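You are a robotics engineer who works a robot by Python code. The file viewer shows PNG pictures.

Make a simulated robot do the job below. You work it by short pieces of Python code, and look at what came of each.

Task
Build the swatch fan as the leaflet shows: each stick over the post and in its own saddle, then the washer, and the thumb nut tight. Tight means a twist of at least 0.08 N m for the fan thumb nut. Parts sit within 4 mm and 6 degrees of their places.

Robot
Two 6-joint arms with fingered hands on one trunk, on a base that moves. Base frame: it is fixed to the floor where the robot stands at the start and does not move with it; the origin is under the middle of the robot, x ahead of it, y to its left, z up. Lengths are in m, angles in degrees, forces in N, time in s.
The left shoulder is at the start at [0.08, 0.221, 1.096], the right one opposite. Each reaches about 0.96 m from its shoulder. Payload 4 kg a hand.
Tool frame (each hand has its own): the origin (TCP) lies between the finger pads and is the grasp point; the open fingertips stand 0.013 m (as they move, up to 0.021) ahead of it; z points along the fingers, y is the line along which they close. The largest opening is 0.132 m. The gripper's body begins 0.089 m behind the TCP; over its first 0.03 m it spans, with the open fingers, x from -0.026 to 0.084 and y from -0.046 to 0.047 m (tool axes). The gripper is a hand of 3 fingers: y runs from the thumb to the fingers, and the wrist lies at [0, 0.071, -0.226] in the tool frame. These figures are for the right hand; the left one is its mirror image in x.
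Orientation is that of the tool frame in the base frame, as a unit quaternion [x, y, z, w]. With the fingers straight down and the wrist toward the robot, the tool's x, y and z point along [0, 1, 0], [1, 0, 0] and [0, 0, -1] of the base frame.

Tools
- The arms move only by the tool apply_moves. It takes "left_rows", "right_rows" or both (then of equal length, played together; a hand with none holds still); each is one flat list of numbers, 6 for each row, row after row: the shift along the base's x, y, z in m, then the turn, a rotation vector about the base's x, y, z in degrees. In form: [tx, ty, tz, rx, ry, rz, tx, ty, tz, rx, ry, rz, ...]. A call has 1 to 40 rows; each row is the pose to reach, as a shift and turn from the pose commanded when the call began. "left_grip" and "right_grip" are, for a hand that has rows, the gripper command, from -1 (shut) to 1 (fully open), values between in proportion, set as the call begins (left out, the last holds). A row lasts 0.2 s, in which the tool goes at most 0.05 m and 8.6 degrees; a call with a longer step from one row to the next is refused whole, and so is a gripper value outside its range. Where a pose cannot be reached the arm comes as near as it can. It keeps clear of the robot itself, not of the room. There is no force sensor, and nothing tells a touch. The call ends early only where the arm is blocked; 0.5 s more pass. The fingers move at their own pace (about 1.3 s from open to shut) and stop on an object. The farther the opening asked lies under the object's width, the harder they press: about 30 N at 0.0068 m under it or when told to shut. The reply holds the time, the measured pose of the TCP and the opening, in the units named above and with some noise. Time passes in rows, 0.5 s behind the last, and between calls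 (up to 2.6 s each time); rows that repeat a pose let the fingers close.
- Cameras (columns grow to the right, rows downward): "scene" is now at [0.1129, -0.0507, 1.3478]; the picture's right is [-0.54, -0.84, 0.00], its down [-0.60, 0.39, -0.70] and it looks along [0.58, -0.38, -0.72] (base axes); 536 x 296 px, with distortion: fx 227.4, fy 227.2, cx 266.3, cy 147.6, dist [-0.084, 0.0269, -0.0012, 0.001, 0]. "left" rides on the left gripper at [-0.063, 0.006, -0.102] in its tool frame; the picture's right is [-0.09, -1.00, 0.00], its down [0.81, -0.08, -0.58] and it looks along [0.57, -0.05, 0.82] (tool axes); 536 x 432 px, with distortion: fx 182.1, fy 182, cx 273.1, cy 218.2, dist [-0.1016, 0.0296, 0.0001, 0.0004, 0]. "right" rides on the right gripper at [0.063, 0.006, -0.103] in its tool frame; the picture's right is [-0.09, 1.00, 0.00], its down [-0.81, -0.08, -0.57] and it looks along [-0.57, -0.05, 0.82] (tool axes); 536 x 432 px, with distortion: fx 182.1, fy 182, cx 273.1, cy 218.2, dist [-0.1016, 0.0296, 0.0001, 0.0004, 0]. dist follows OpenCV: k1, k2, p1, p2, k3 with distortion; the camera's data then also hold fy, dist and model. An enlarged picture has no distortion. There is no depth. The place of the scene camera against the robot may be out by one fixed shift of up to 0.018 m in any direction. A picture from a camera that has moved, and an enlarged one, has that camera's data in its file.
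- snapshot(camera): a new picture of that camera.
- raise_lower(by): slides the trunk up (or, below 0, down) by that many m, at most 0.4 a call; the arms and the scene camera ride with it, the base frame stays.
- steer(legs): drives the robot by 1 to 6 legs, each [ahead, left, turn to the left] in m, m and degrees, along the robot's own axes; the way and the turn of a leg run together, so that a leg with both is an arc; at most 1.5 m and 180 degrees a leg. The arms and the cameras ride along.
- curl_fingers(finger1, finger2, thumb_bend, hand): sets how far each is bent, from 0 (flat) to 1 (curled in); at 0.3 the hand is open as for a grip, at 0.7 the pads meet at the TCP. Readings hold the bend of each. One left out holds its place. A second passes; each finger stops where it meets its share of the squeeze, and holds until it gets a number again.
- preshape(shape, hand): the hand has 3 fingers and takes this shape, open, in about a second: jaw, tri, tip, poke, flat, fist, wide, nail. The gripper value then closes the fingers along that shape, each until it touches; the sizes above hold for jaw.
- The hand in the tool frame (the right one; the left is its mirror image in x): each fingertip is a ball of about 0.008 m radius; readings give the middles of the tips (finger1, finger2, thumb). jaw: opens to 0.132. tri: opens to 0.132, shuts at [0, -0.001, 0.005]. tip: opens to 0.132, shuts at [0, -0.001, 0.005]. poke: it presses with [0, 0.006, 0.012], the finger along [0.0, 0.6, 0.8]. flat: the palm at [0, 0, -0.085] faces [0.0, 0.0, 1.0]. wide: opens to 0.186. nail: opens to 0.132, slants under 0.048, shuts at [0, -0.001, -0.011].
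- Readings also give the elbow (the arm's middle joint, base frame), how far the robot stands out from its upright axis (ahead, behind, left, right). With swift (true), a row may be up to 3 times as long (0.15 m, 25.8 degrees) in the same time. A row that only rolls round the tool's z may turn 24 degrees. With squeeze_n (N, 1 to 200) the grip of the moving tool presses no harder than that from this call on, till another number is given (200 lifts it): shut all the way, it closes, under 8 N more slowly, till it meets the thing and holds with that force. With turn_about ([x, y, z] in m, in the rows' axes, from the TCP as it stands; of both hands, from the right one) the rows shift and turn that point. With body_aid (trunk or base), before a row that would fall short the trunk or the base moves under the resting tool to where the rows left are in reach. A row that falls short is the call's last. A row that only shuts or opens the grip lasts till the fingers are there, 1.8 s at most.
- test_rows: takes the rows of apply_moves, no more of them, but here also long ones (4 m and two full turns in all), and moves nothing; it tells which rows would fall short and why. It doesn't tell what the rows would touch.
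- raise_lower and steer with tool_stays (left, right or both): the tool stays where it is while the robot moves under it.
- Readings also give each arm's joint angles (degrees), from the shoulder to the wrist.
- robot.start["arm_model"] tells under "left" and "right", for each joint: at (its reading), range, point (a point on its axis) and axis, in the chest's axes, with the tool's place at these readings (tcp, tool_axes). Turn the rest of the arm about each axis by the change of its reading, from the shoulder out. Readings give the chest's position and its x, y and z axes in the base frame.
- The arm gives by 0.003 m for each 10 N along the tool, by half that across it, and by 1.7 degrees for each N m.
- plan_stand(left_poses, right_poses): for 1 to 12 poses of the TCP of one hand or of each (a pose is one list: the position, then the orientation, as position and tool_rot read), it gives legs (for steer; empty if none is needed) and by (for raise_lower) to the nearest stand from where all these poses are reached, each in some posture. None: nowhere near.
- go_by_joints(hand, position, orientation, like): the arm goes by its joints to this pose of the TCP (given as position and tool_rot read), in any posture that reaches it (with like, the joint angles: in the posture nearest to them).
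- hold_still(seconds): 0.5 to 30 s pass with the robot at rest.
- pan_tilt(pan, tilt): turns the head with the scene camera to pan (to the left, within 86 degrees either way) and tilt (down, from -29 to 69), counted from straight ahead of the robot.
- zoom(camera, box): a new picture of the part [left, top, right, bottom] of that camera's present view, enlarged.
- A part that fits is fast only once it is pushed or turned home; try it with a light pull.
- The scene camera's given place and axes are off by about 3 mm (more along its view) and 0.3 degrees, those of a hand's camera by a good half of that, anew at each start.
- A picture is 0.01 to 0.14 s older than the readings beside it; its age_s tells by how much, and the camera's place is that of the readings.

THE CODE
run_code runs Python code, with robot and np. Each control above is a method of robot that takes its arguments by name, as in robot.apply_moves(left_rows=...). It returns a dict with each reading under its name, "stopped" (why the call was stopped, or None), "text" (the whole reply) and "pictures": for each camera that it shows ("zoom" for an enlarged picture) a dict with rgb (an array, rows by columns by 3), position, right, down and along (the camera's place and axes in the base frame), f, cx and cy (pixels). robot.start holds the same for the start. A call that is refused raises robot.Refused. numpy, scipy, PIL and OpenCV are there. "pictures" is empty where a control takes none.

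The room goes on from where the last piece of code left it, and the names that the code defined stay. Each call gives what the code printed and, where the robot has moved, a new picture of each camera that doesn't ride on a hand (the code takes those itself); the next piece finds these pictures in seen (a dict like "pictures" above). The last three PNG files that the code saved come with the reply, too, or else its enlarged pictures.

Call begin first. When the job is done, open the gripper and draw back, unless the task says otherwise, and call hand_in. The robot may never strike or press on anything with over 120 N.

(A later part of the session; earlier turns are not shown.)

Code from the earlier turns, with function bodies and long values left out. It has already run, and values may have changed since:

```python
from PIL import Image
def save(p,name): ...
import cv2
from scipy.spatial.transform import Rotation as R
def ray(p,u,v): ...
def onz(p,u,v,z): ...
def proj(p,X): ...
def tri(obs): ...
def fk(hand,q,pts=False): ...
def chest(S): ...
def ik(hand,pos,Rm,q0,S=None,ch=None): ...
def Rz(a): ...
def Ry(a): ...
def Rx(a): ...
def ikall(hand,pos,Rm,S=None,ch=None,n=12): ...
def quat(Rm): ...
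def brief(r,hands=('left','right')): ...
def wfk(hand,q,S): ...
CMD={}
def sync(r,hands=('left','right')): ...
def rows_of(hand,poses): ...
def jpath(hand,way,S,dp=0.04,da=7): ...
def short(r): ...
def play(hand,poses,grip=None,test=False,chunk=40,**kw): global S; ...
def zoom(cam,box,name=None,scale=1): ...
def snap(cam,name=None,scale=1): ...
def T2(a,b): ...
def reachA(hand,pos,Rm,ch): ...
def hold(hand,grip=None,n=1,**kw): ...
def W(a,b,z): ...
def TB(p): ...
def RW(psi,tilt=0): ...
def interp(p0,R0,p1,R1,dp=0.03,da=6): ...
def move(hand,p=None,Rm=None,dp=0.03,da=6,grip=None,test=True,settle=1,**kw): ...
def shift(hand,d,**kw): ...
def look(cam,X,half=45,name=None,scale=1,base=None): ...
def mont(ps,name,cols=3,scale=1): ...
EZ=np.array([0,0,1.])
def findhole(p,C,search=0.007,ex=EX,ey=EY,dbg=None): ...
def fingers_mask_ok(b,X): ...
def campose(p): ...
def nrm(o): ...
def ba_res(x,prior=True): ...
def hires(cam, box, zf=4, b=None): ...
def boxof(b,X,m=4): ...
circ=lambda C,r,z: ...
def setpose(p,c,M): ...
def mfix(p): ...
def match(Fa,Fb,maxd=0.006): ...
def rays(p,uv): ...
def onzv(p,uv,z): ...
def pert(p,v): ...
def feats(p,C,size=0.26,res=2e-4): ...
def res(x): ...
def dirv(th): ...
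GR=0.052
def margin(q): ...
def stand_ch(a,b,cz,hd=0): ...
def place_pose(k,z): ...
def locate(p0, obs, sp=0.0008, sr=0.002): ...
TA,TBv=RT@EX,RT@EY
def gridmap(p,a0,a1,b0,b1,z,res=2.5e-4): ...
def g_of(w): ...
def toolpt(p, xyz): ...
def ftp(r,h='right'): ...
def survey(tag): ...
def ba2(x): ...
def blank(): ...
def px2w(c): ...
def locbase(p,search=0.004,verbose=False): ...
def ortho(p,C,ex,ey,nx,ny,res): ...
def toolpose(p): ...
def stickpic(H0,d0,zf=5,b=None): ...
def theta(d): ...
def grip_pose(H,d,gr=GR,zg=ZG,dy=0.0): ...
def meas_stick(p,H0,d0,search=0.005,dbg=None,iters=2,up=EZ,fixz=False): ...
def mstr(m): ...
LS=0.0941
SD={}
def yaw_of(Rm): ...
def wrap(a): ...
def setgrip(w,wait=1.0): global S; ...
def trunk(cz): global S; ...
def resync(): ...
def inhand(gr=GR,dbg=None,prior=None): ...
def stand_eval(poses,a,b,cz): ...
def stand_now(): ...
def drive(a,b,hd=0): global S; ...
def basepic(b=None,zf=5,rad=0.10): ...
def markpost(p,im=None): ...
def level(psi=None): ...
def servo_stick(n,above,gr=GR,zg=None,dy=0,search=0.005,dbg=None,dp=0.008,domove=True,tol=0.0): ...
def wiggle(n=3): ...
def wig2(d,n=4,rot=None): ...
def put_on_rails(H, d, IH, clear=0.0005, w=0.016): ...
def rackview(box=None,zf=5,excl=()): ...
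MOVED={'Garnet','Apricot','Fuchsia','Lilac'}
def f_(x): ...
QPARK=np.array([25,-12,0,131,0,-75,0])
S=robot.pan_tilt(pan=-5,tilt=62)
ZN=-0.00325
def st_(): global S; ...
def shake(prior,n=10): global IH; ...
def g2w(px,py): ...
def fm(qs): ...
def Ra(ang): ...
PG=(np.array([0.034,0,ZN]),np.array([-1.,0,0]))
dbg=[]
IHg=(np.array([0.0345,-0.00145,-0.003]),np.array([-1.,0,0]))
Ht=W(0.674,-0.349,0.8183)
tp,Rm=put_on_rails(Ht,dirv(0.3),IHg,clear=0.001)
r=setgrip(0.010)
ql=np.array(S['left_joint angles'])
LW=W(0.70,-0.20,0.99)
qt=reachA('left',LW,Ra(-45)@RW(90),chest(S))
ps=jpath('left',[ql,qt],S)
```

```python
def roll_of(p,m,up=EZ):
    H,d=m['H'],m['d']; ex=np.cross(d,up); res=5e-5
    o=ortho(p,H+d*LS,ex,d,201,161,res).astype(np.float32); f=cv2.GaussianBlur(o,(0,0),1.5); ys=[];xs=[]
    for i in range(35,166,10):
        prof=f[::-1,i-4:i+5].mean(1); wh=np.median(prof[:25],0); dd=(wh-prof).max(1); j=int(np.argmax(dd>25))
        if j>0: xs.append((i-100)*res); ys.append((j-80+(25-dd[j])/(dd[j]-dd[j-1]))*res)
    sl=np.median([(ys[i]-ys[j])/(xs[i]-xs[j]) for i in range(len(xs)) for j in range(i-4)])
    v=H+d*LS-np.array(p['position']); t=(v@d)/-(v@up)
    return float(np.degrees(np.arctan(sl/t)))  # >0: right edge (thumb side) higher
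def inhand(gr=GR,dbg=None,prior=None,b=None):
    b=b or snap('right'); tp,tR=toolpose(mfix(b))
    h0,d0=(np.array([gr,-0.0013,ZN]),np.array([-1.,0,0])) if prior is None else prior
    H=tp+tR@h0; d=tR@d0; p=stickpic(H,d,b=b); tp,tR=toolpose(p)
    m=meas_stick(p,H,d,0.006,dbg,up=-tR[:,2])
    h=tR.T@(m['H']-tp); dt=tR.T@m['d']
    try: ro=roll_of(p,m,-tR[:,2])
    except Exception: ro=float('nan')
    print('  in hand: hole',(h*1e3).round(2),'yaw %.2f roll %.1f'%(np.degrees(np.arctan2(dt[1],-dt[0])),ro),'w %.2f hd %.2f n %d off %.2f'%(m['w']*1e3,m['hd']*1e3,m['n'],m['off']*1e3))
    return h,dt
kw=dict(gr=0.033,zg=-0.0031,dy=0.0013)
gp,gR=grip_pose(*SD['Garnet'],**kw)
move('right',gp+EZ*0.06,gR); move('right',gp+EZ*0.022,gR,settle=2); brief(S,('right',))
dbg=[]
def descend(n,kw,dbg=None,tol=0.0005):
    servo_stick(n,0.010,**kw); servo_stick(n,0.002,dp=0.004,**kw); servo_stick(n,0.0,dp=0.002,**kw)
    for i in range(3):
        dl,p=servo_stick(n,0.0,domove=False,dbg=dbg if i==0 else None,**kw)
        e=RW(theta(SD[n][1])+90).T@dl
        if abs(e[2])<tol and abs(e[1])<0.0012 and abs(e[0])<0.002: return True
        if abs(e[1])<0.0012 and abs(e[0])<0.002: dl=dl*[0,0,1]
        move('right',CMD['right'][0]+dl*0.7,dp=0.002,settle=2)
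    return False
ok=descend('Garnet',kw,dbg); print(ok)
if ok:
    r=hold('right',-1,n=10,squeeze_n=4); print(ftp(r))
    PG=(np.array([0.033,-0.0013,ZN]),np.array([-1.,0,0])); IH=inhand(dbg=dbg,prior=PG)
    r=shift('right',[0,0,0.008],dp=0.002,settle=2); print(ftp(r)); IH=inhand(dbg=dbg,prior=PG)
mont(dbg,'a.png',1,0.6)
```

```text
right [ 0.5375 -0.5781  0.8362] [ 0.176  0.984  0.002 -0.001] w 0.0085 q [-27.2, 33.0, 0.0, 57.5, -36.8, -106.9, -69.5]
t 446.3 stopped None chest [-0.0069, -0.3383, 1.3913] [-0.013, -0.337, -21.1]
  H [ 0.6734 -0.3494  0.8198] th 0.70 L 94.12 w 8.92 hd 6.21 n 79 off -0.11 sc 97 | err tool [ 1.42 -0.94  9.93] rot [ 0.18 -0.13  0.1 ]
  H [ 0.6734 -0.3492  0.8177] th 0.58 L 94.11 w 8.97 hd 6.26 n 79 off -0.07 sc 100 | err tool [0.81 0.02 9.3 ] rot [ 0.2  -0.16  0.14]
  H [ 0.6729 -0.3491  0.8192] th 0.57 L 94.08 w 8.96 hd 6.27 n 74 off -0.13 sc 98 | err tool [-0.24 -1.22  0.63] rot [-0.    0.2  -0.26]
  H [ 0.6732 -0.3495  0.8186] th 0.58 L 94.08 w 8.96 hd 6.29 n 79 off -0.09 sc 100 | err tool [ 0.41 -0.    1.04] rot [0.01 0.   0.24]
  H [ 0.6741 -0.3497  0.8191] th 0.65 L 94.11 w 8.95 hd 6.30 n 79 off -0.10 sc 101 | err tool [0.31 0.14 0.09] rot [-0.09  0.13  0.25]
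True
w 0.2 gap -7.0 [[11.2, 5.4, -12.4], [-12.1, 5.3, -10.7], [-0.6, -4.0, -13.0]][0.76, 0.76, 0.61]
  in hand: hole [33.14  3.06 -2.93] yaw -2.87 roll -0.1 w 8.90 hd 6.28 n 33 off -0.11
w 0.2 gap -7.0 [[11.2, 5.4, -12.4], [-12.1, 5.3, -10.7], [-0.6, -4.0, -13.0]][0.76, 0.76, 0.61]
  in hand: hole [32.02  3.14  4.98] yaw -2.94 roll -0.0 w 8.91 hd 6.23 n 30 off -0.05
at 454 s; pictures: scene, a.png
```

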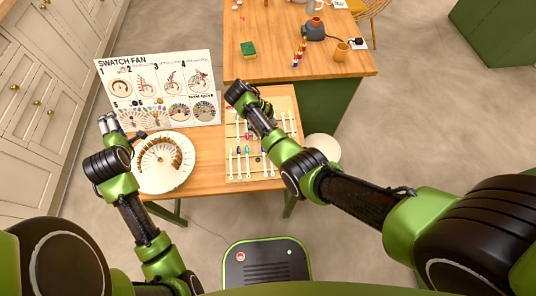

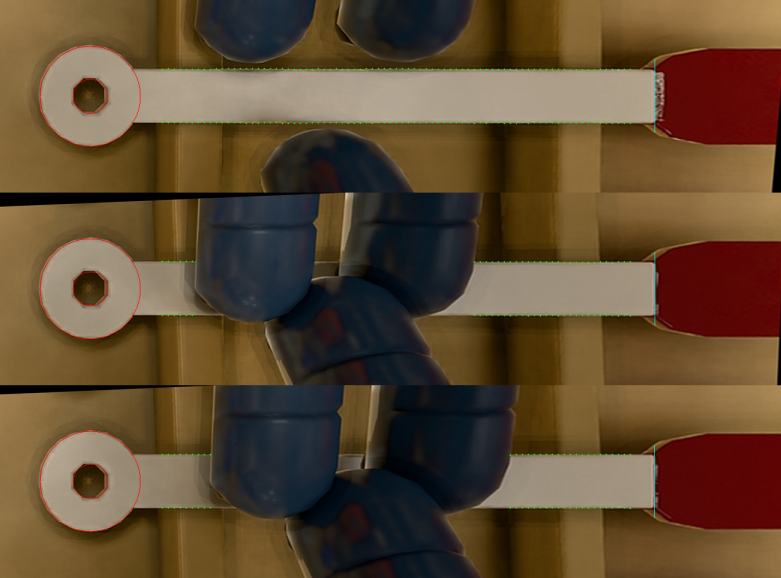

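```python
r=setgrip(0.010); print(ftp(r)); shift('right',[0,0,0.008],dp=0.004)
ZN=-0.0042
kw=dict(gr=0.034,zg=-0.0044,dy=0.0013); dbg=[]
ok=descend('Garnet',kw,dbg); print(ok)
if ok:
    r=hold('right',-1,n=10,squeeze_n=4); print(ftp(r))
    PG=(np.array([0.034,-0.0013,ZN]),np.array([-1.,0,0])); IH=inhand(dbg=dbg,prior=PG)
    r=shift('right',[0,0,0.008],dp=0.002,settle=2); print(ftp(r)); IH=inhand(dbg=dbg,prior=PG)
mont(dbg,'a.png',1,0.6)
```

```text
w 9.4 gap 10.2 [[12.1, 12.8, -10.4], [-12.5, 13.0, -11.4], [-0.1, -13.6, -11.9]][0.72, 0.72, 0.54]
  H [ 0.6732 -0.3454  0.8185] th -1.92 L 94.09 w 8.94 hd 6.29 n 63 off -0.12 sc 111 | err tool [-1.93  2.87  7.42] rot [-0.09 -0.02  2.89]
  H [ 0.6737 -0.3459  0.8187] th -2.01 L 94.10 w 8.98 hd 6.30 n 79 off -0.11 sc 102 | err tool [ 0.08 -0.32  8.55] rot [-0.23 -0.01 -0.01]
  H [ 0.6736 -0.3449  0.8184] th -2.03 L 94.10 w 8.94 hd 6.35 n 77 off -0.08 sc 105 | err tool [-0.25  1.04  1.36] rot [-0.13 -0.05 -0.05]
  H [ 0.6747 -0.3451  0.8194] th -1.95 L 94.12 w 8.97 hd 6.26 n 70 off -0.08 sc 102 | err tool [ 0.46 -0.54  0.42] rot [-0.16 -0.   -0.04]
True
w 0.0 gap -0.3 [[11.7, 8.5, -9.7], [-11.4, 7.7, -10.1], [0.1, -7.9, -12.3]][0.74, 0.74, 0.59]
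  in hand: hole [35.01 -1.59 -5.63] yaw -0.18 roll -0.6 w 8.79 hd 6.20 n 40 off -0.09
w 0.0 gap 1.7 [[11.7, 8.5, -9.7], [-11.4, 7.7, -10.1], [-0.4, -9.9, -11.6]][0.74, 0.74, 0.59]
  in hand: hole [34.39 -1.78 -3.47] yaw -0.21 roll -2.1 w 9.02 hd 6.32 n 39 off -0.13
at 464 s; pictures: scene, a.png
```

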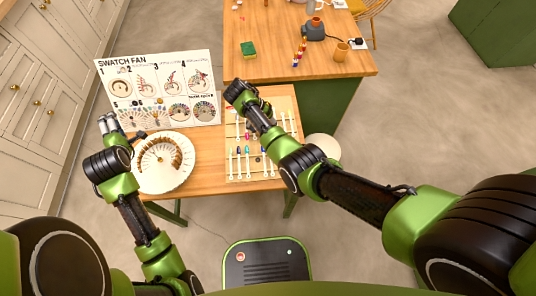

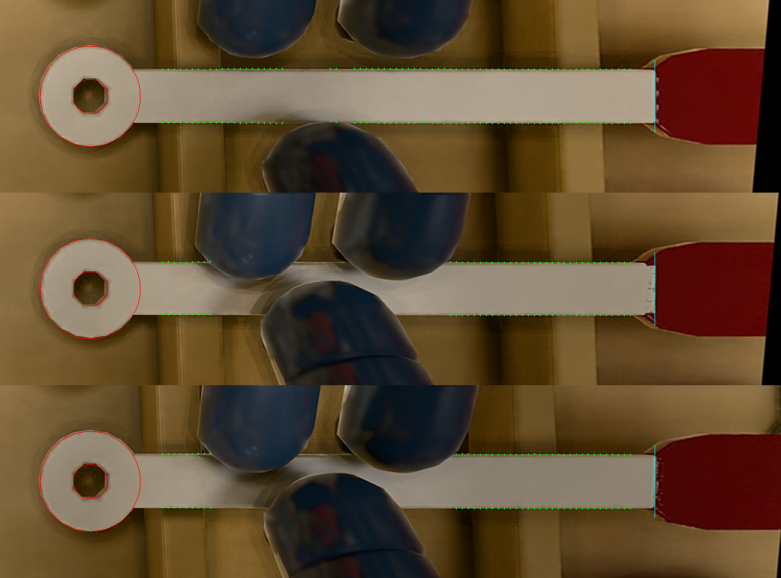

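```python
def guard(prior,dbg=None):
    global IH
    IH=inhand(prior=prior,dbg=dbg); assert abs(IH[0][2]-prior[0][2])<0.003 and abs(IH[0][1]-prior[0][1])<0.004,'stick lost?'
dbg=[]
Rr=Ra(45)@RW(90); Hh=W(0.64,-0.335,0.865)
move('right',CMD['right'][0]*[1,1,0]+EZ*0.85,dp=0.008)
move('right',Hh-Rr@IH[0],Rr,dp=0.012,da=4); guard(PG,dbg); brief(S,('right',))
sync(S,('left',)); hold('left',g_of(0.026),n=3)
Rl=Ra(-45)@RW(90)
qt=reachA('left',W(0.66,-0.19,0.99),Rl,chest(S)); ql=np.array(S['left_joint angles'])
play('left',jpath('left',[ql,qt],S),test=True); sync(S,('left',))
def stick_world(IH):
    tp=np.array(S['right_position']); tR=R.from_quat(S['right_tool_rot']).as_matrix()
    return tp+tR@IH[0],tR@IH[1],tR
Hs,ds,tR=stick_world(IH); LG=0.075
Pg=Hs+ds*LG+tR[:,2]*0.00125   # middle of the shaft
move('left',Pg-Rl[:,2]*0.07,Rl,dp=0.02); move('left',Pg-Rl[:,2]*0.04,Rl,dp=0.01,settle=2); brief(S,('left',)); print(ftp(S,'left'))
a=snap('right'); b=snap('left'); c=look('scene',Pg,50); mont([a,b,c],'a.png',3)
```

```text
in hand: hole [33.88 -1.8  -2.76] yaw 1.17 roll 6.2 w 9.14 hd 7.23 n 8 off 0.25
right [ 0.5108 -0.5521  0.8647] [0.169 0.908 0.378 0.068] w 0.0 q [-11.6, 17.7, 0.0, 83.2, 5.2, -99.8, -77.4]
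t 468.0 stopped None chest [-0.0076, -0.3389, 1.3913] [-0.013, -0.337, -21.1]
left [ 0.5578 -0.54    0.8913] [ 0.17   0.908 -0.377 -0.069] w 0.0265 q [0.6, 23.1, 0.0, 63.0, 85.2, -90.3, 85.8]
t 477.4 stopped None chest [-0.0074, -0.3406, 1.3916] [-0.013, -0.337, -21.1]
w 26.5 gap 27.0 [[-11.6, 21.2, 4.8], [11.7, 21.4, 5.4], [0.4, -22.0, 3.7]][0.62, 0.62, 0.61]
at 477 s; pictures: scene, a.png
```

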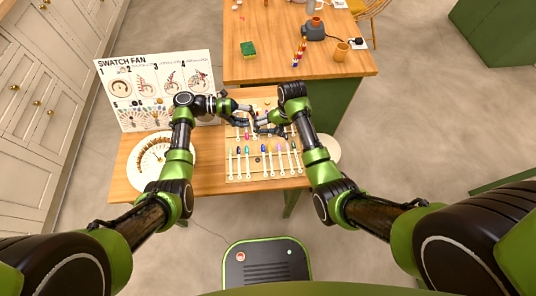

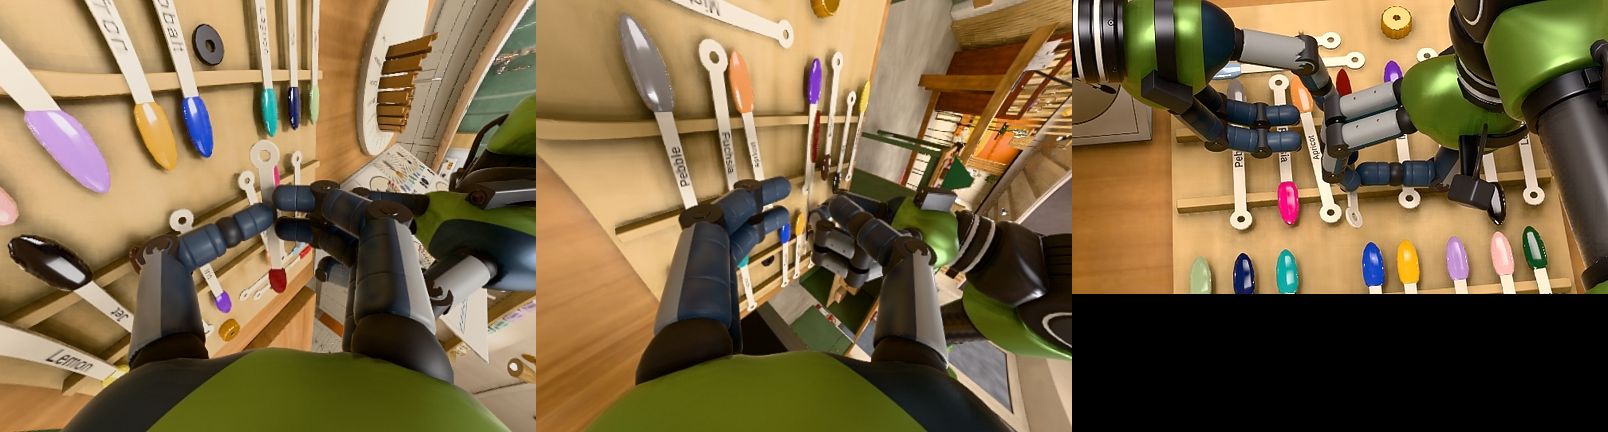

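```python
IHn=(np.array([0.0343,-0.0017,-0.0035]),np.array([-1.,0,0]))
def overlay_stick(p,H,d,n,im=None,col=(0,255,0)):
    im=np.array(p['rgb']).astype(np.uint8).copy() if im is None else im; e=np.cross(d,n)
    for off in(0,0.0025):
        pts_=[H+d*r+e*s-n*off for r,s in[(0.007,-0.0045),(0.094,-0.0045),(0.094,0.0045),(0.007,0.0045)]]
        cv2.polylines(im,[np.round(proj(p,pts_)).astype(np.int32)],True,col,1)
    cv2.polylines(im,[np.round(proj(p,[H+(d*np.cos(t)+e*np.sin(t))*0.0084 for t in np.linspace(0,6.28,30)])).astype(np.int32)],True,col,1)
    return im
def both(name='a.png'):
    Hs,ds,tR=stick_world(IHn)
    a=mfix(zoom('right',[205,125,375,295])); tp_,tR_=toolpose(a)
    ia=overlay_stick(a,tp_+tR_@IHn[0],tR_@IHn[1],-tR_[:,2])
    b=zoom('left',[200,90,360,250]); ib=overlay_stick(b,Hs,ds,-tR[:,2])
    lp=np.array(S['left_position']); lR=R.from_quat(S['left_tool_rot']).as_matrix()
    for t in S['left_fingertips']:
        for p_,im in((a,ia),(b,ib)):
            X=lp+lR@np.array(t); uv=proj(p_,X)[0]; cv2.circle(im,(int(uv[0]),int(uv[1])),int(p_['f']*0.008/((X-p_['position'])@p_['along'])),(255,0,0),1)
    mont([ia,ib],name,2,1.5); print('shaft in left tool',(lR.T@(Hs+ds*LG+tR[:,2]*0.00125-lp)*1e3).round(1))
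    return a,b
a,b=both()
```

```text
shaft in left tool [-1.1 -2.3 42.1]
at 477 s; pictures: a.png
```

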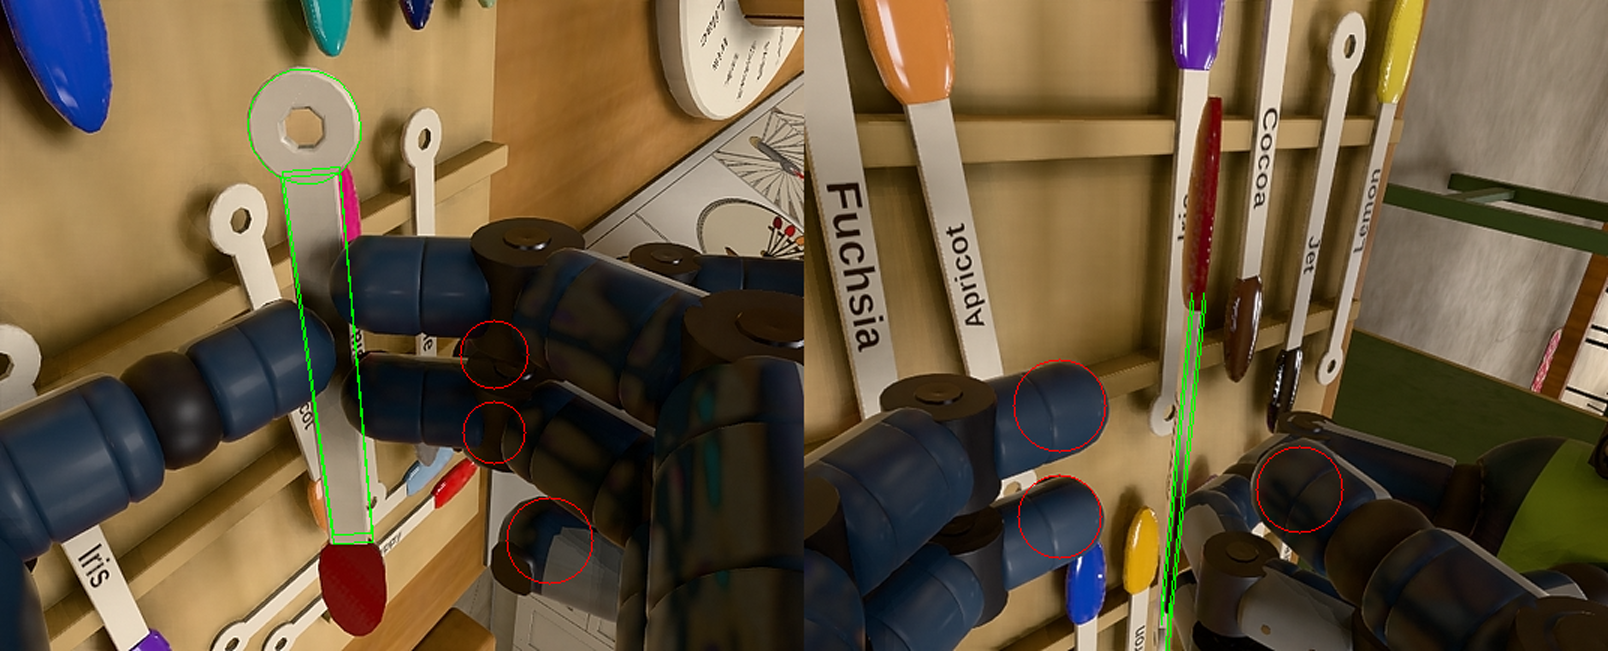

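```python
def left_to(zt,dy=0.0007):
    Hs,ds,tR=stick_world(IHn); lp=np.array(S['left_position']); lR=R.from_quat(S['left_tool_rot']).as_matrix()
    e=lR.T@(Hs+ds*LG+tR[:,2]*0.00125-lp)+[0,dy,-zt]; move('left',CMD['left'][0]+lR@e,dp=0.005,settle=2)
left_to(0.02); a,b=both('a.png'); left_to(0.0055); a,b=both('b.png')
```

```text
shaft in left tool [ 0.7 -2.1 21.3]
shaft in left tool [-0.7  0.1  4.7]
at 480 s; pictures: scene, a.png, b.png
```

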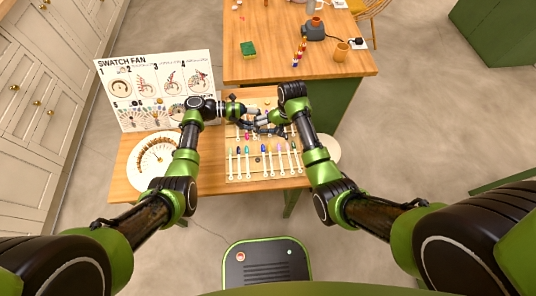

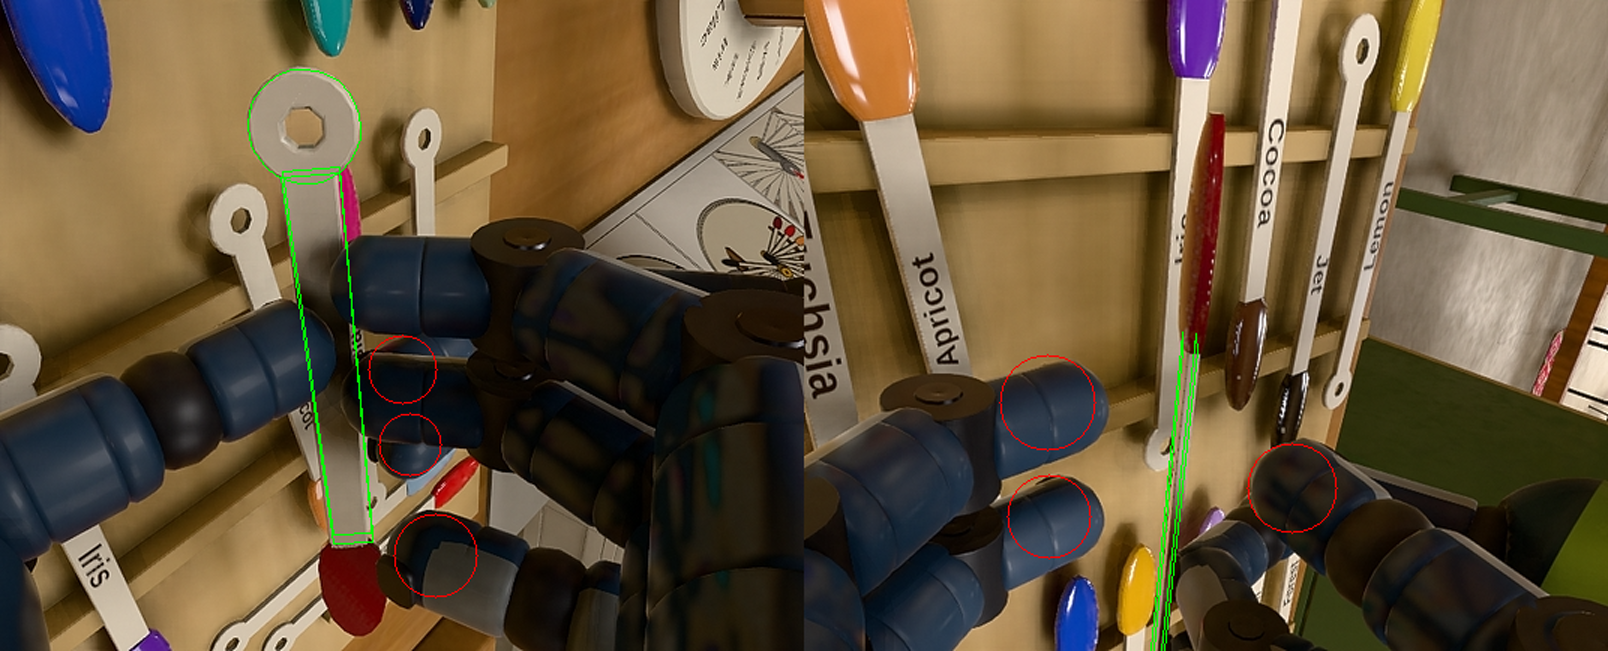

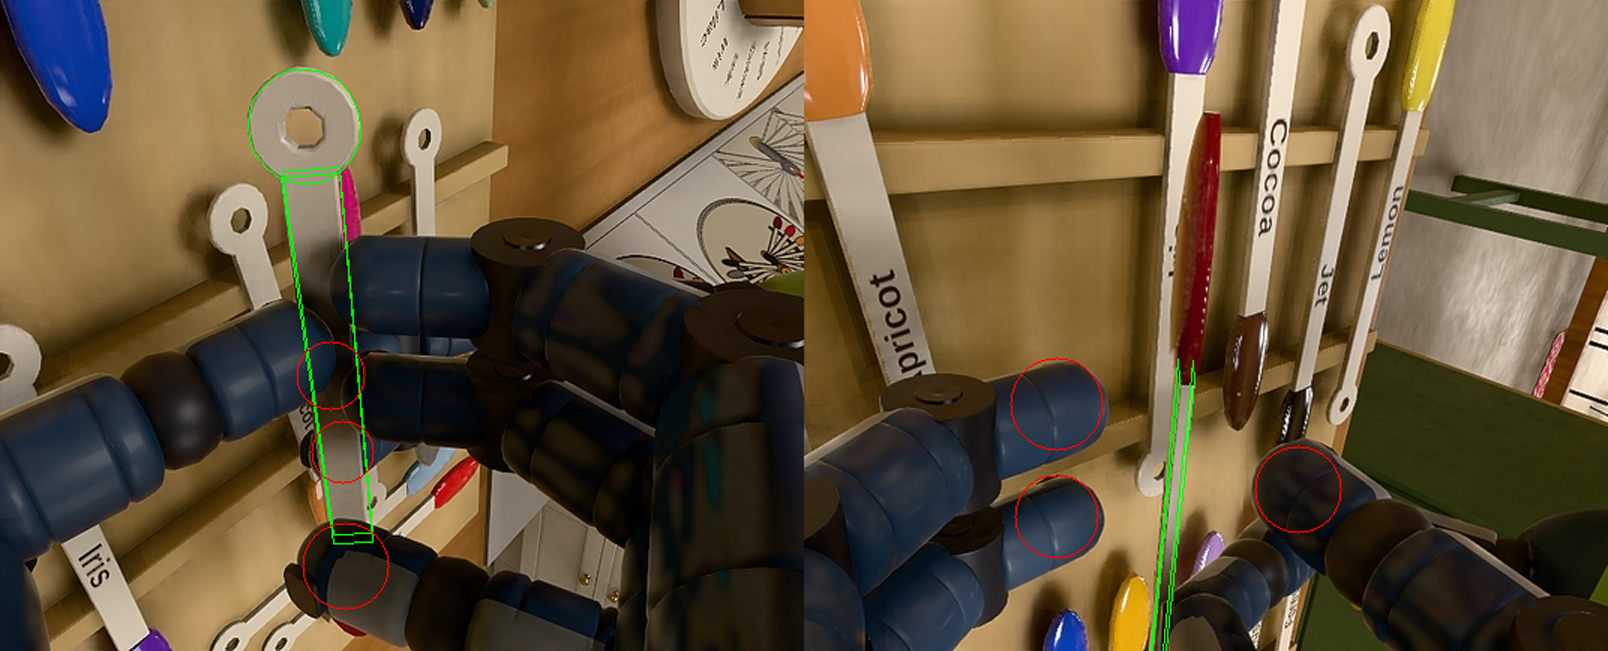

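```python
move('left',CMD['left'][0]+Rl[:,1]*0.0006,dp=0.005,settle=2)
r=hold('left',-1,n=12,squeeze_n=6); print(ftp(r,'left')); print(ftp(r))
a,b=both('a.png')
```

```text
w 0.0 gap -1.9 [[-12.2, 6.5, 5.6], [12.3, 5.9, 5.1], [-0.1, -8.2, 3.3]][0.71, 0.71, 0.7]
w 0.0 gap 1.3 [[12.4, 7.8, -9.6], [-11.4, 7.7, -10.1], [-0.4, -9.9, -11.6]][0.74, 0.74, 0.59]
shaft in left tool [-0.7 -2.2  4.2]
at 484 s; pictures: scene, a.png
```

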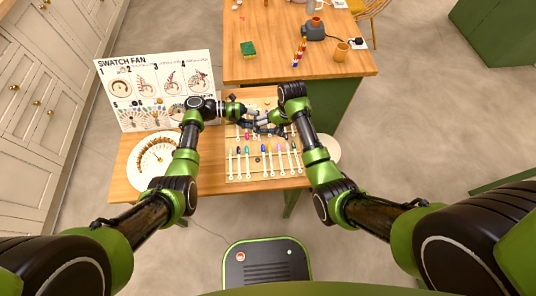

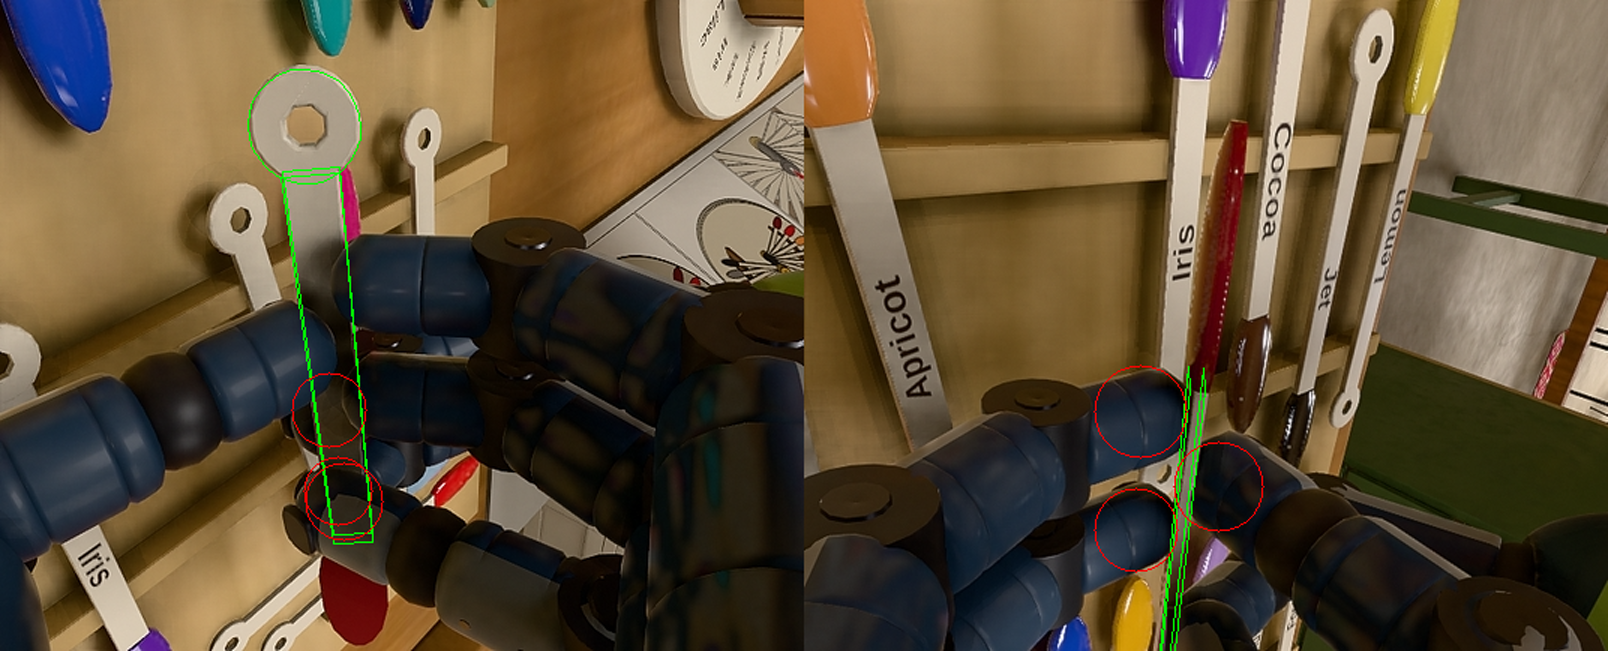

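```python
r=setgrip(0.012); print(ftp(r),ftp(r,'left'))
move('right',CMD['right'][0]-Rr[:,2]*0.02,dp=0.005,settle=2)
a=mfix(zoom('right',[205,125,375,295])); b=zoom('left',[200,90,360,250]); mont([a,b],'a.png',2,1.5); print(ftp(S,'left'))
SAVE_a=a; SAVE_l=(np.array(S['left_position']),R.from_quat(S['left_tool_rot']).as_matrix())
```

```text
w 12.1 gap 12.7 [[11.8, 13.9, -11.2], [-11.5, 13.7, -10.4], [0.3, -15.2, -11.8]][0.72, 0.72, 0.53] w 0.0 gap -1.9 [[-12.2, 6.5, 5.6], [12.3, 5.9, 5.1], [-0.1, -8.2, 3.3]][0.71, 0.71, 0.7]
w 0.0 gap -1.9 [[-12.2, 6.5, 5.6], [12.3, 5.9, 5.1], [-0.1, -8.2, 3.3]][0.71, 0.71, 0.7]
at 489 s; pictures: scene, a.png
```

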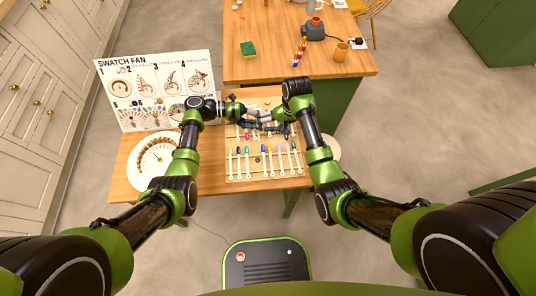

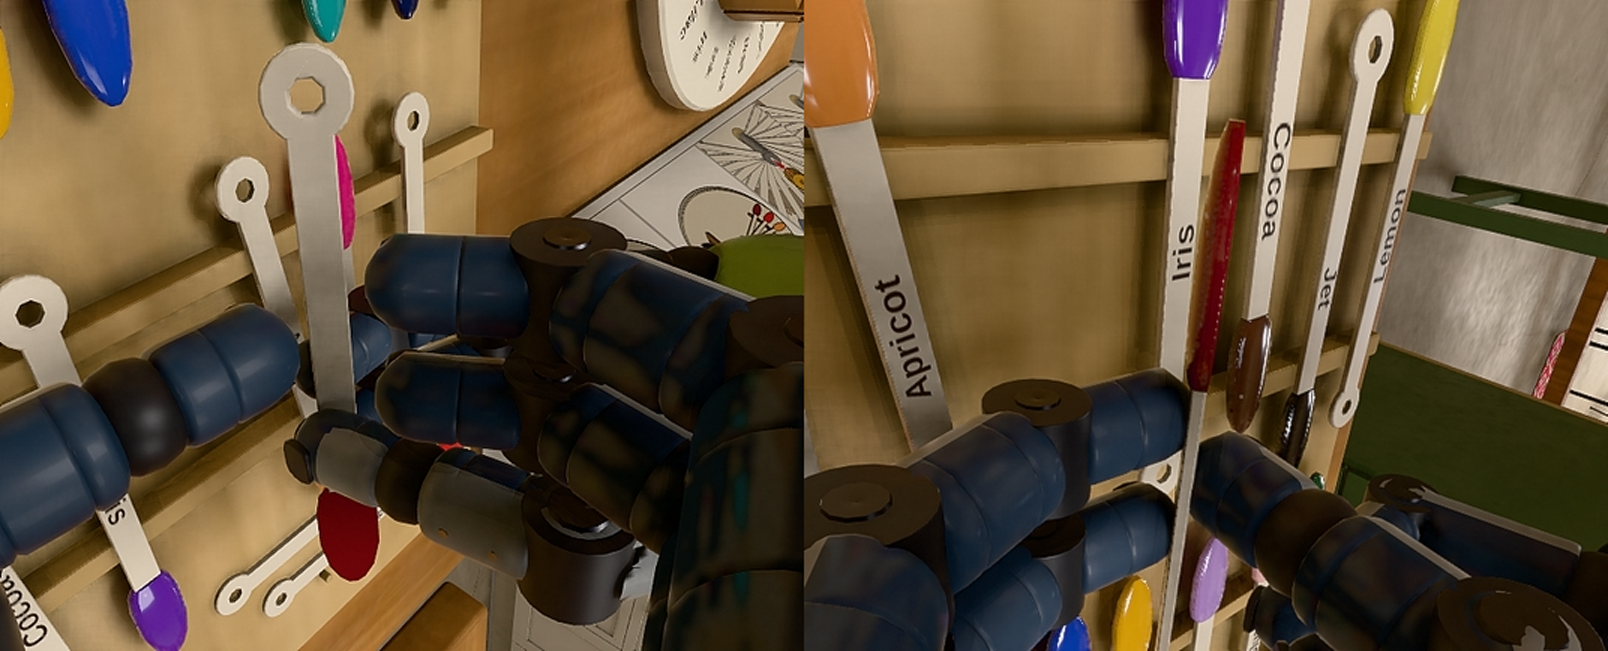

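```python
Hs0=Hh.copy(); tp_,tR_=toolpose(SAVE_a)
h=findhole(SAVE_a,tp_+tR_@np.array([0.0343,-0.0017,0.0165]),0.005,tR_[:,1],-tR_[:,0]); print(h['d'],SAVE_l[1].T@(h['X']-SAVE_l[0])*1e3)
move('right',CMD['right'][0]-Rr[:,2]*0.04,dp=0.015)
move('right',W(0.70,-0.52,0.93),Ra(35)@RW(90),dp=0.02)
SC=np.array([0,-0.0012,0.0043])  # shaft middle in the left tool frame
def left_pose(C,lam):
    Rl_=Ra(lam)@RW(90.3); return np.array(C)-Rl_@SC,Rl_
lp,lR=left_pose(W(0.732,-0.338,0.86),-45)
move('left',lp,lR,dp=0.01)
lp,lR=left_pose(W(0.732,-0.338,0.85),30)
print(reachA('left',lp,lR,chest(S)),reachA('left',lp-EZ*0.03,lR,chest(S)))
for s_ in np.linspace(0,1,5):
    T,A,P=wfk('left',reachA('left',*left_pose(W(0.732,-0.338,0.85),-45+75*s_),chest(S)),S); print('wrist',TB(P[5]))
T,A,P=wfk('right',S['right_joint angles'],S); print('right wrist',TB(P[5]),TB(P[3]))
blank()
```

```text
0.0065872607117507 [74.8721 -1.0894  2.1496]
[-28.3016  40.6358   0.      47.6776   8.7591 -83.4523 117.9908] [-28.302   42.3397   0.      39.481    8.931  -77.0366 116.9787]
wrist [ 0.7315 -0.1246  0.9617]
wrist [ 0.7315 -0.1719  1.0244]
wrist [ 0.7315 -0.2367  1.0685]
wrist [ 0.7315 -0.3124  1.0895]
wrist [ 0.7315 -0.3907  1.085 ]
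right wrist [ 0.6973 -0.5901  1.1573] [ 0.3686 -0.5581  1.0608]
at 493 s; pictures: scene, n.png
```

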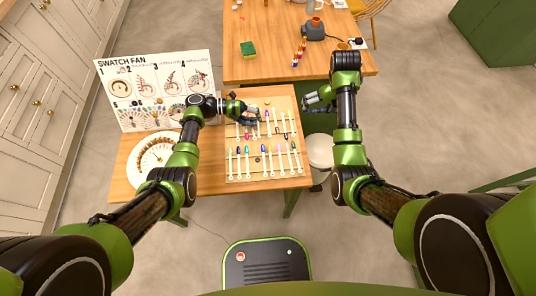

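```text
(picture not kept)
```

```python
move('right',W(0.68,-0.57,0.92),Ra(45)@RW(90),dp=0.02)
def left_pose(C,lam):
    Rl_=Ra(lam)@RW(90.3)@Ry(-2 if lam>0 else 0); return np.array(C)-Rl_@SC,Rl_
lp,lR=left_pose(W(0.732,-0.338,0.85),30); print('ring end dz',(lR@np.array([0.075,0,0]))[2])
move('left',lp,lR,dp=0.01,da=4); print(ftp(S,'left'))
lp,lR=left_pose(W(0.732,-0.338,0.832),30); move('left',lp,lR,dp=0.005,settle=2); print(TB(S['left_position']),TB(lp))
def obs3(X,name='a.png'):
    a=look('right',X,35); b=zoom('left',[200,100,360,260]); c=look('scene',X,30); mont([a,b,c],name,3)
obs3(W(0.72,-0.338,0.825))
```

```text
ring end dz -0.002463017837663946
w 0.0 gap -2.2 [[-11.9, 5.9, 4.2], [12.3, 5.9, 5.1], [-0.1, -8.2, 3.3]][0.71, 0.71, 0.7]
[ 0.732  -0.3386  0.8328] [ 0.7318 -0.3391  0.8363]
at 501 s; pictures: scene, a.png
```

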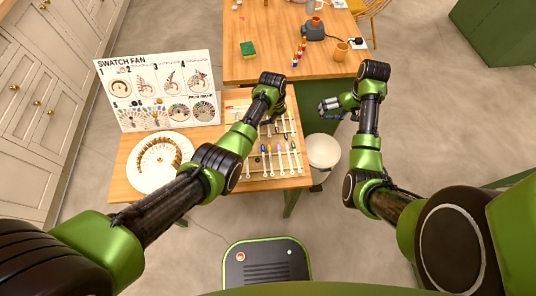

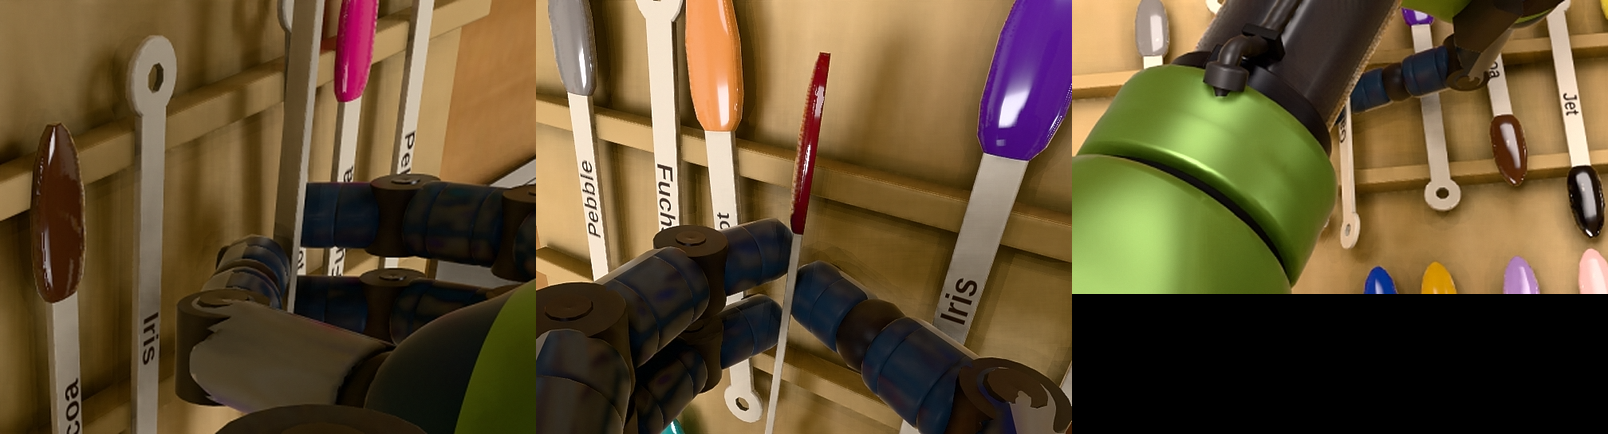

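```python
def left_stick():
    lp=np.array(S['left_position']); lR=R.from_quat(S['left_tool_rot']).as_matrix()
    C=lp+lR@SC; H=lp+lR@np.array([0.075,-0.0011,0.0025]); d=(C-H)/np.linalg.norm(C-H); n=lR@np.array([0,0.995,0.1]); n-=d*(n@d); n/=np.linalg.norm(n)
    return H+n*0.00125,d,n,C
p=rackview((0.64,0.82,-0.42,-0.24),zf=6,excl=MOVED)
H,d,n,C=left_stick(); print(TB(C),TB(H),TB(n))
im=overlay_stick(p,H,d,n); Image.fromarray(im).save('a.png'); print(im.shape)
```

```text
['Iris', 'Pebble'] [ 0.14 -0.68 -0.43 -0.7   0.06 -1.1 ] 0.27
[ 0.7321 -0.3375  0.8285] [ 0.6571 -0.3359  0.8278] [-0.0015  0.9123  0.4096]
(787, 426, 3)
at 501 s; pictures: a.png
```

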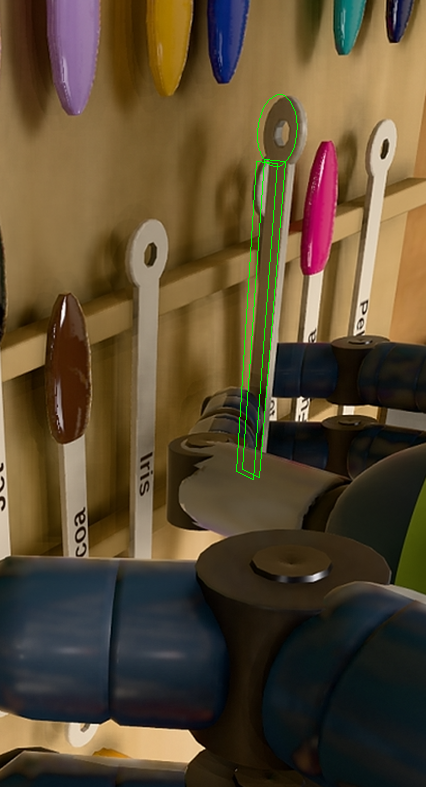

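```python
shift('left',[0,0,-0.0055],dp=0.002,settle=2); H,d,n,C=left_stick(); print(TB(C),ftp(S,'left'))
ims=[]; X=W(0.70,-0.338,0.82)
def two(): ims.append(look('right',X,35)); ims.append(zoom('left',[200,100,360,260]))
two()
for w,up in[(0.006,0.001),(0.011,0.001),(0.017,0.0013)]:
    move('left',CMD['left'][0]+EZ*up,grip=g_of(w),settle=3); print(ftp(S,'left')); two()
mont(ims,'a.png',4,0.75)
```

```text
[ 0.7313 -0.3374  0.8269] w 0.0 gap -2.2 [[-11.9, 5.9, 4.2], [12.3, 5.9, 5.1], [-0.1, -8.2, 3.3]][0.71, 0.71, 0.7]
w 3.9 gap 5.9 [[-11.3, 10.1, 5.9], [12.7, 9.9, 5.9], [-0.2, -12.2, 3.7]][0.68, 0.68, 0.69]
w 9.6 gap 11.0 [[-12.0, 12.6, 5.7], [12.1, 14.3, 5.8], [0.1, -13.9, 3.4]][0.67, 0.66, 0.67]
w 14.8 gap 18.2 [[-11.5, 16.1, 5.4], [12.0, 17.6, 5.7], [-0.1, -17.6, 4.3]][0.65, 0.65, 0.65]
at 505 s; pictures: scene, a.png
```

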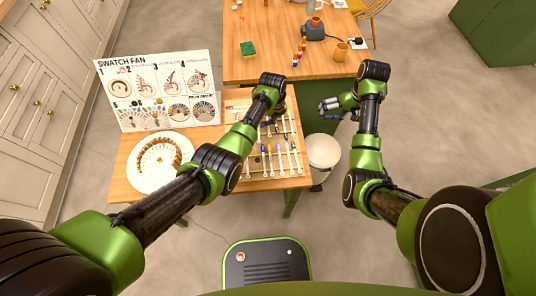

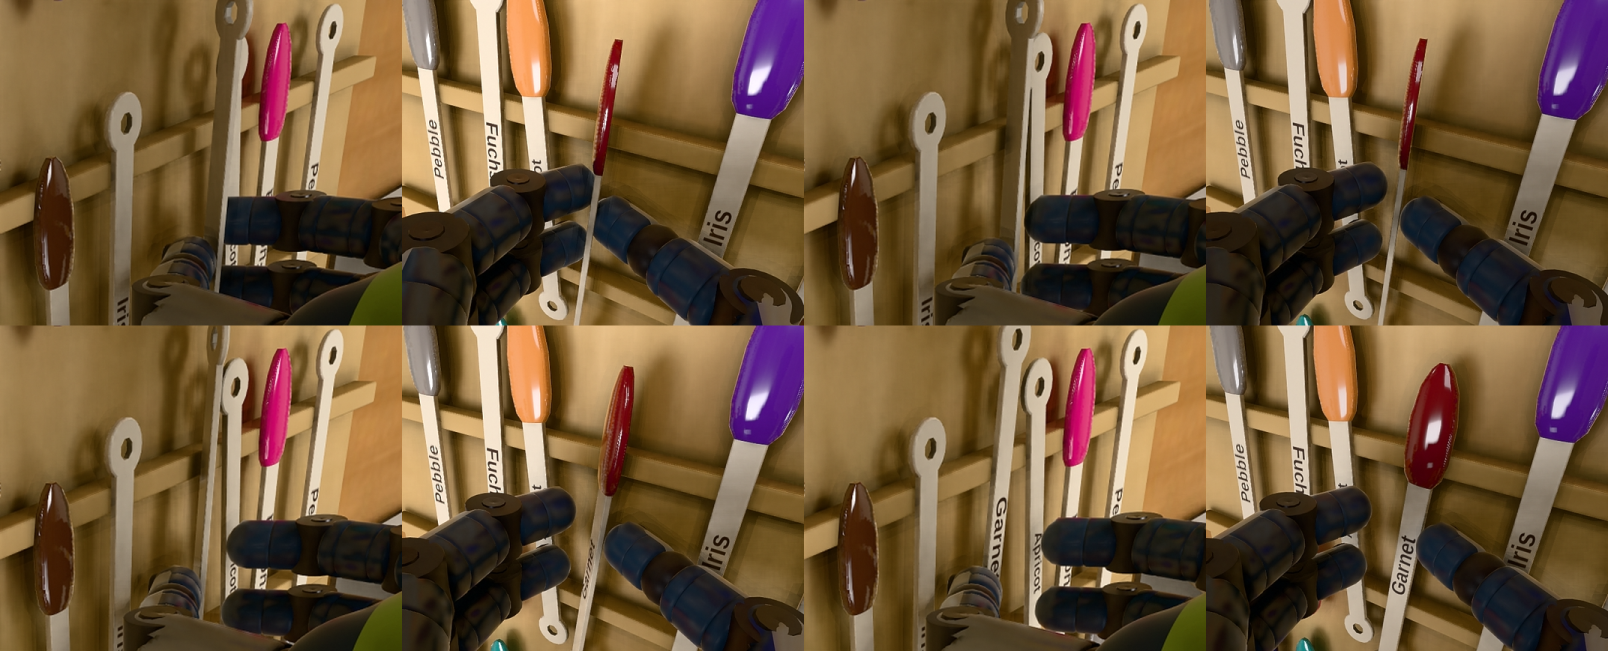

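```python
blank()
lR=CMD['left'][1]
shift('left',-TBv*0.002+EZ*0.002,dp=0.002); shift('left',-lR[:,2]*0.03,dp=0.005); shift('left',EZ*0.06,dp=0.02)
move('left',W(0.66,-0.22,1.02),RW(90),dp=0.02); sync(S,('left',))
ql=np.array(S['left_joint angles']); ps=jpath('left',[ql,QPARK],S); print(np.array([TB(p) for p,_ in ps])[::3])
play('left',ps,test=True)
move('right',W(0.72,-0.40,0.93),RW(100)); 
drive(0.11,-0.07); trunk(1.42)
move('right',W(0.76,-0.30,0.90),RW(100),settle=2); setgrip(0.09,0.5)
p=rackview((0.64,0.86,-0.45,-0.22),excl=MOVED)
Image.fromarray(gridmap(p,0.63,0.86,-0.42,-0.20,0.8183,2.5e-4)).save('a.png')
```

```text
[[ 0.6737 -0.1924  1.0079]
 [ 0.7072 -0.1104  0.9929]
 [ 0.7154 -0.0315  0.9996]
 [ 0.7013  0.0356  1.0191]
 [ 0.672   0.0827  1.0413]
 [ 0.64    0.1087  1.0567]]
  stand [ 0.115 -0.07   0.   ]
['Lemon', 'Jet', 'Iris', 'Pebble', 'Mist', 'Poppy'] [ 0.14 -0.22  0.84 -1.58  1.    0.86] 0.74
at 525 s; pictures: scene, n.png, a.png
```

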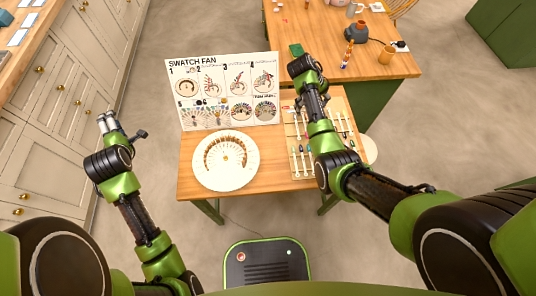

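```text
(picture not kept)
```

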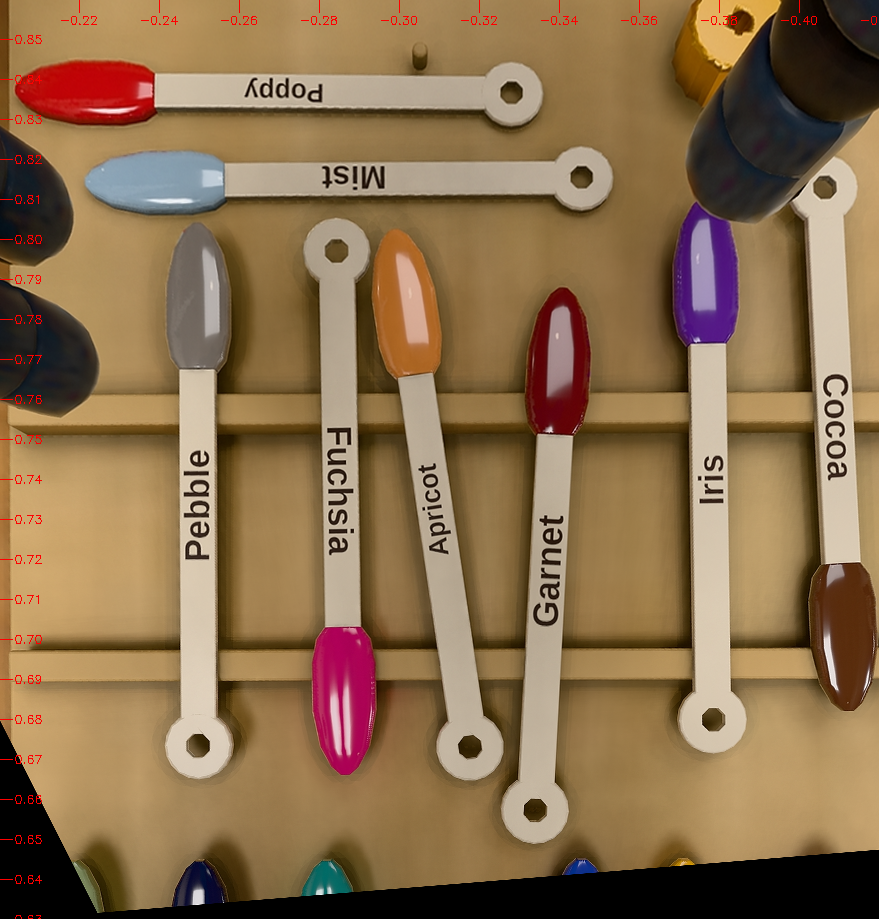

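```python
SD['Garnet']=[W(0.657,-0.334,0.8183),dirv(-3)]; SD['Apricot']=[W(0.673,-0.3175,0.8183),dirv(8.3)]
for n_ in('Garnet','Apricot','Fuchsia'):
    m=meas_stick(p,*SD[n_],fixz=True); SD[n_]=[m['H'],m['d']]; print(n_,mstr(m))
def pick(n,gr=GR,w0=0.008,dbg=None,zg=-0.0042,dy=0.0013,first=True):
    global PG,IH
    kw=dict(gr=gr,zg=zg,dy=dy); gp,gR=grip_pose(*SD[n],**kw)
    if first:
        move('right',gp*[1,1,0]+EZ*max(CMD['right'][0][2],gp[2]+0.04),gR); 
    move('right',gp+EZ*0.025,gR,grip=g_of(w0+0.008),settle=2); setgrip(w0,1.5)
    ok=descend(n,kw,dbg); assert ok,'not settled'
    r=hold('right',-1,n=10,squeeze_n=4)
    PG=(np.array([gr,-0.0015,-0.004]),np.array([-1.,0,0]))
    r=shift('right',[0,0,0.008],dp=0.002,settle=2); print(' ',ftp(r)); guard(PG,dbg)
dbg=[]
pick('Garnet',gr=0.055,w0=0.007,dbg=dbg); mont(dbg,'a.png',1,0.6)
```

```text
Garnet H [ 0.6573 -0.334   0.8183] th -2.98 L 94.09 w 9.09 hd 6.10 n 79 off -0.15 sc 126
Apricot H [ 0.6731 -0.3177  0.8183] th 8.38 L 94.01 w 8.92 hd 6.12 n 79 off 0.00 sc 128
Fuchsia H [ 0.7972 -0.2843  0.8182] th -179.01 L 94.05 w 8.98 hd 6.12 n 79 off -0.05 sc 91
  H [ 0.6564 -0.3327  0.8181] th -3.00 L 94.09 w 8.99 hd 6.01 n 72 off -0.08 sc 100 | err tool [-0.59 -0.25 16.27] rot [-0.09  0.14 -0.06]
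  H [ 0.658  -0.3334  0.8184] th -2.99 L 94.10 w 8.99 hd 5.98 n 57 off 0.02 sc 85 | err tool [0.3  0.8  7.33] rot [-0.05  0.14 -0.04]
  H [ 0.657  -0.3331  0.818 ] th -3.09 L 94.10 w 9.03 hd 5.99 n 67 off -0.03 sc 81 | err tool [ 0.11 -0.73  2.61] rot [-0.02  0.21 -0.04]
  H [ 0.658  -0.3337  0.8195] th -3.04 L 94.10 w 8.98 hd 5.98 n 52 off -0.04 sc 80 | err tool [-0.3   0.51 -0.09] rot [-0.1   0.16 -0.01]
  w 0.0 gap 0.3 [[11.7, 8.2, -11.1], [-12.4, 9.2, -11.2], [-1.3, -7.9, -11.9]][0.74, 0.74, 0.59]
  in hand: hole [54.71 -1.73 -3.97] yaw -0.04 roll -6.9 w 9.04 hd 5.93 n 39 off -0.11
at 537 s; pictures: scene, a.png
```

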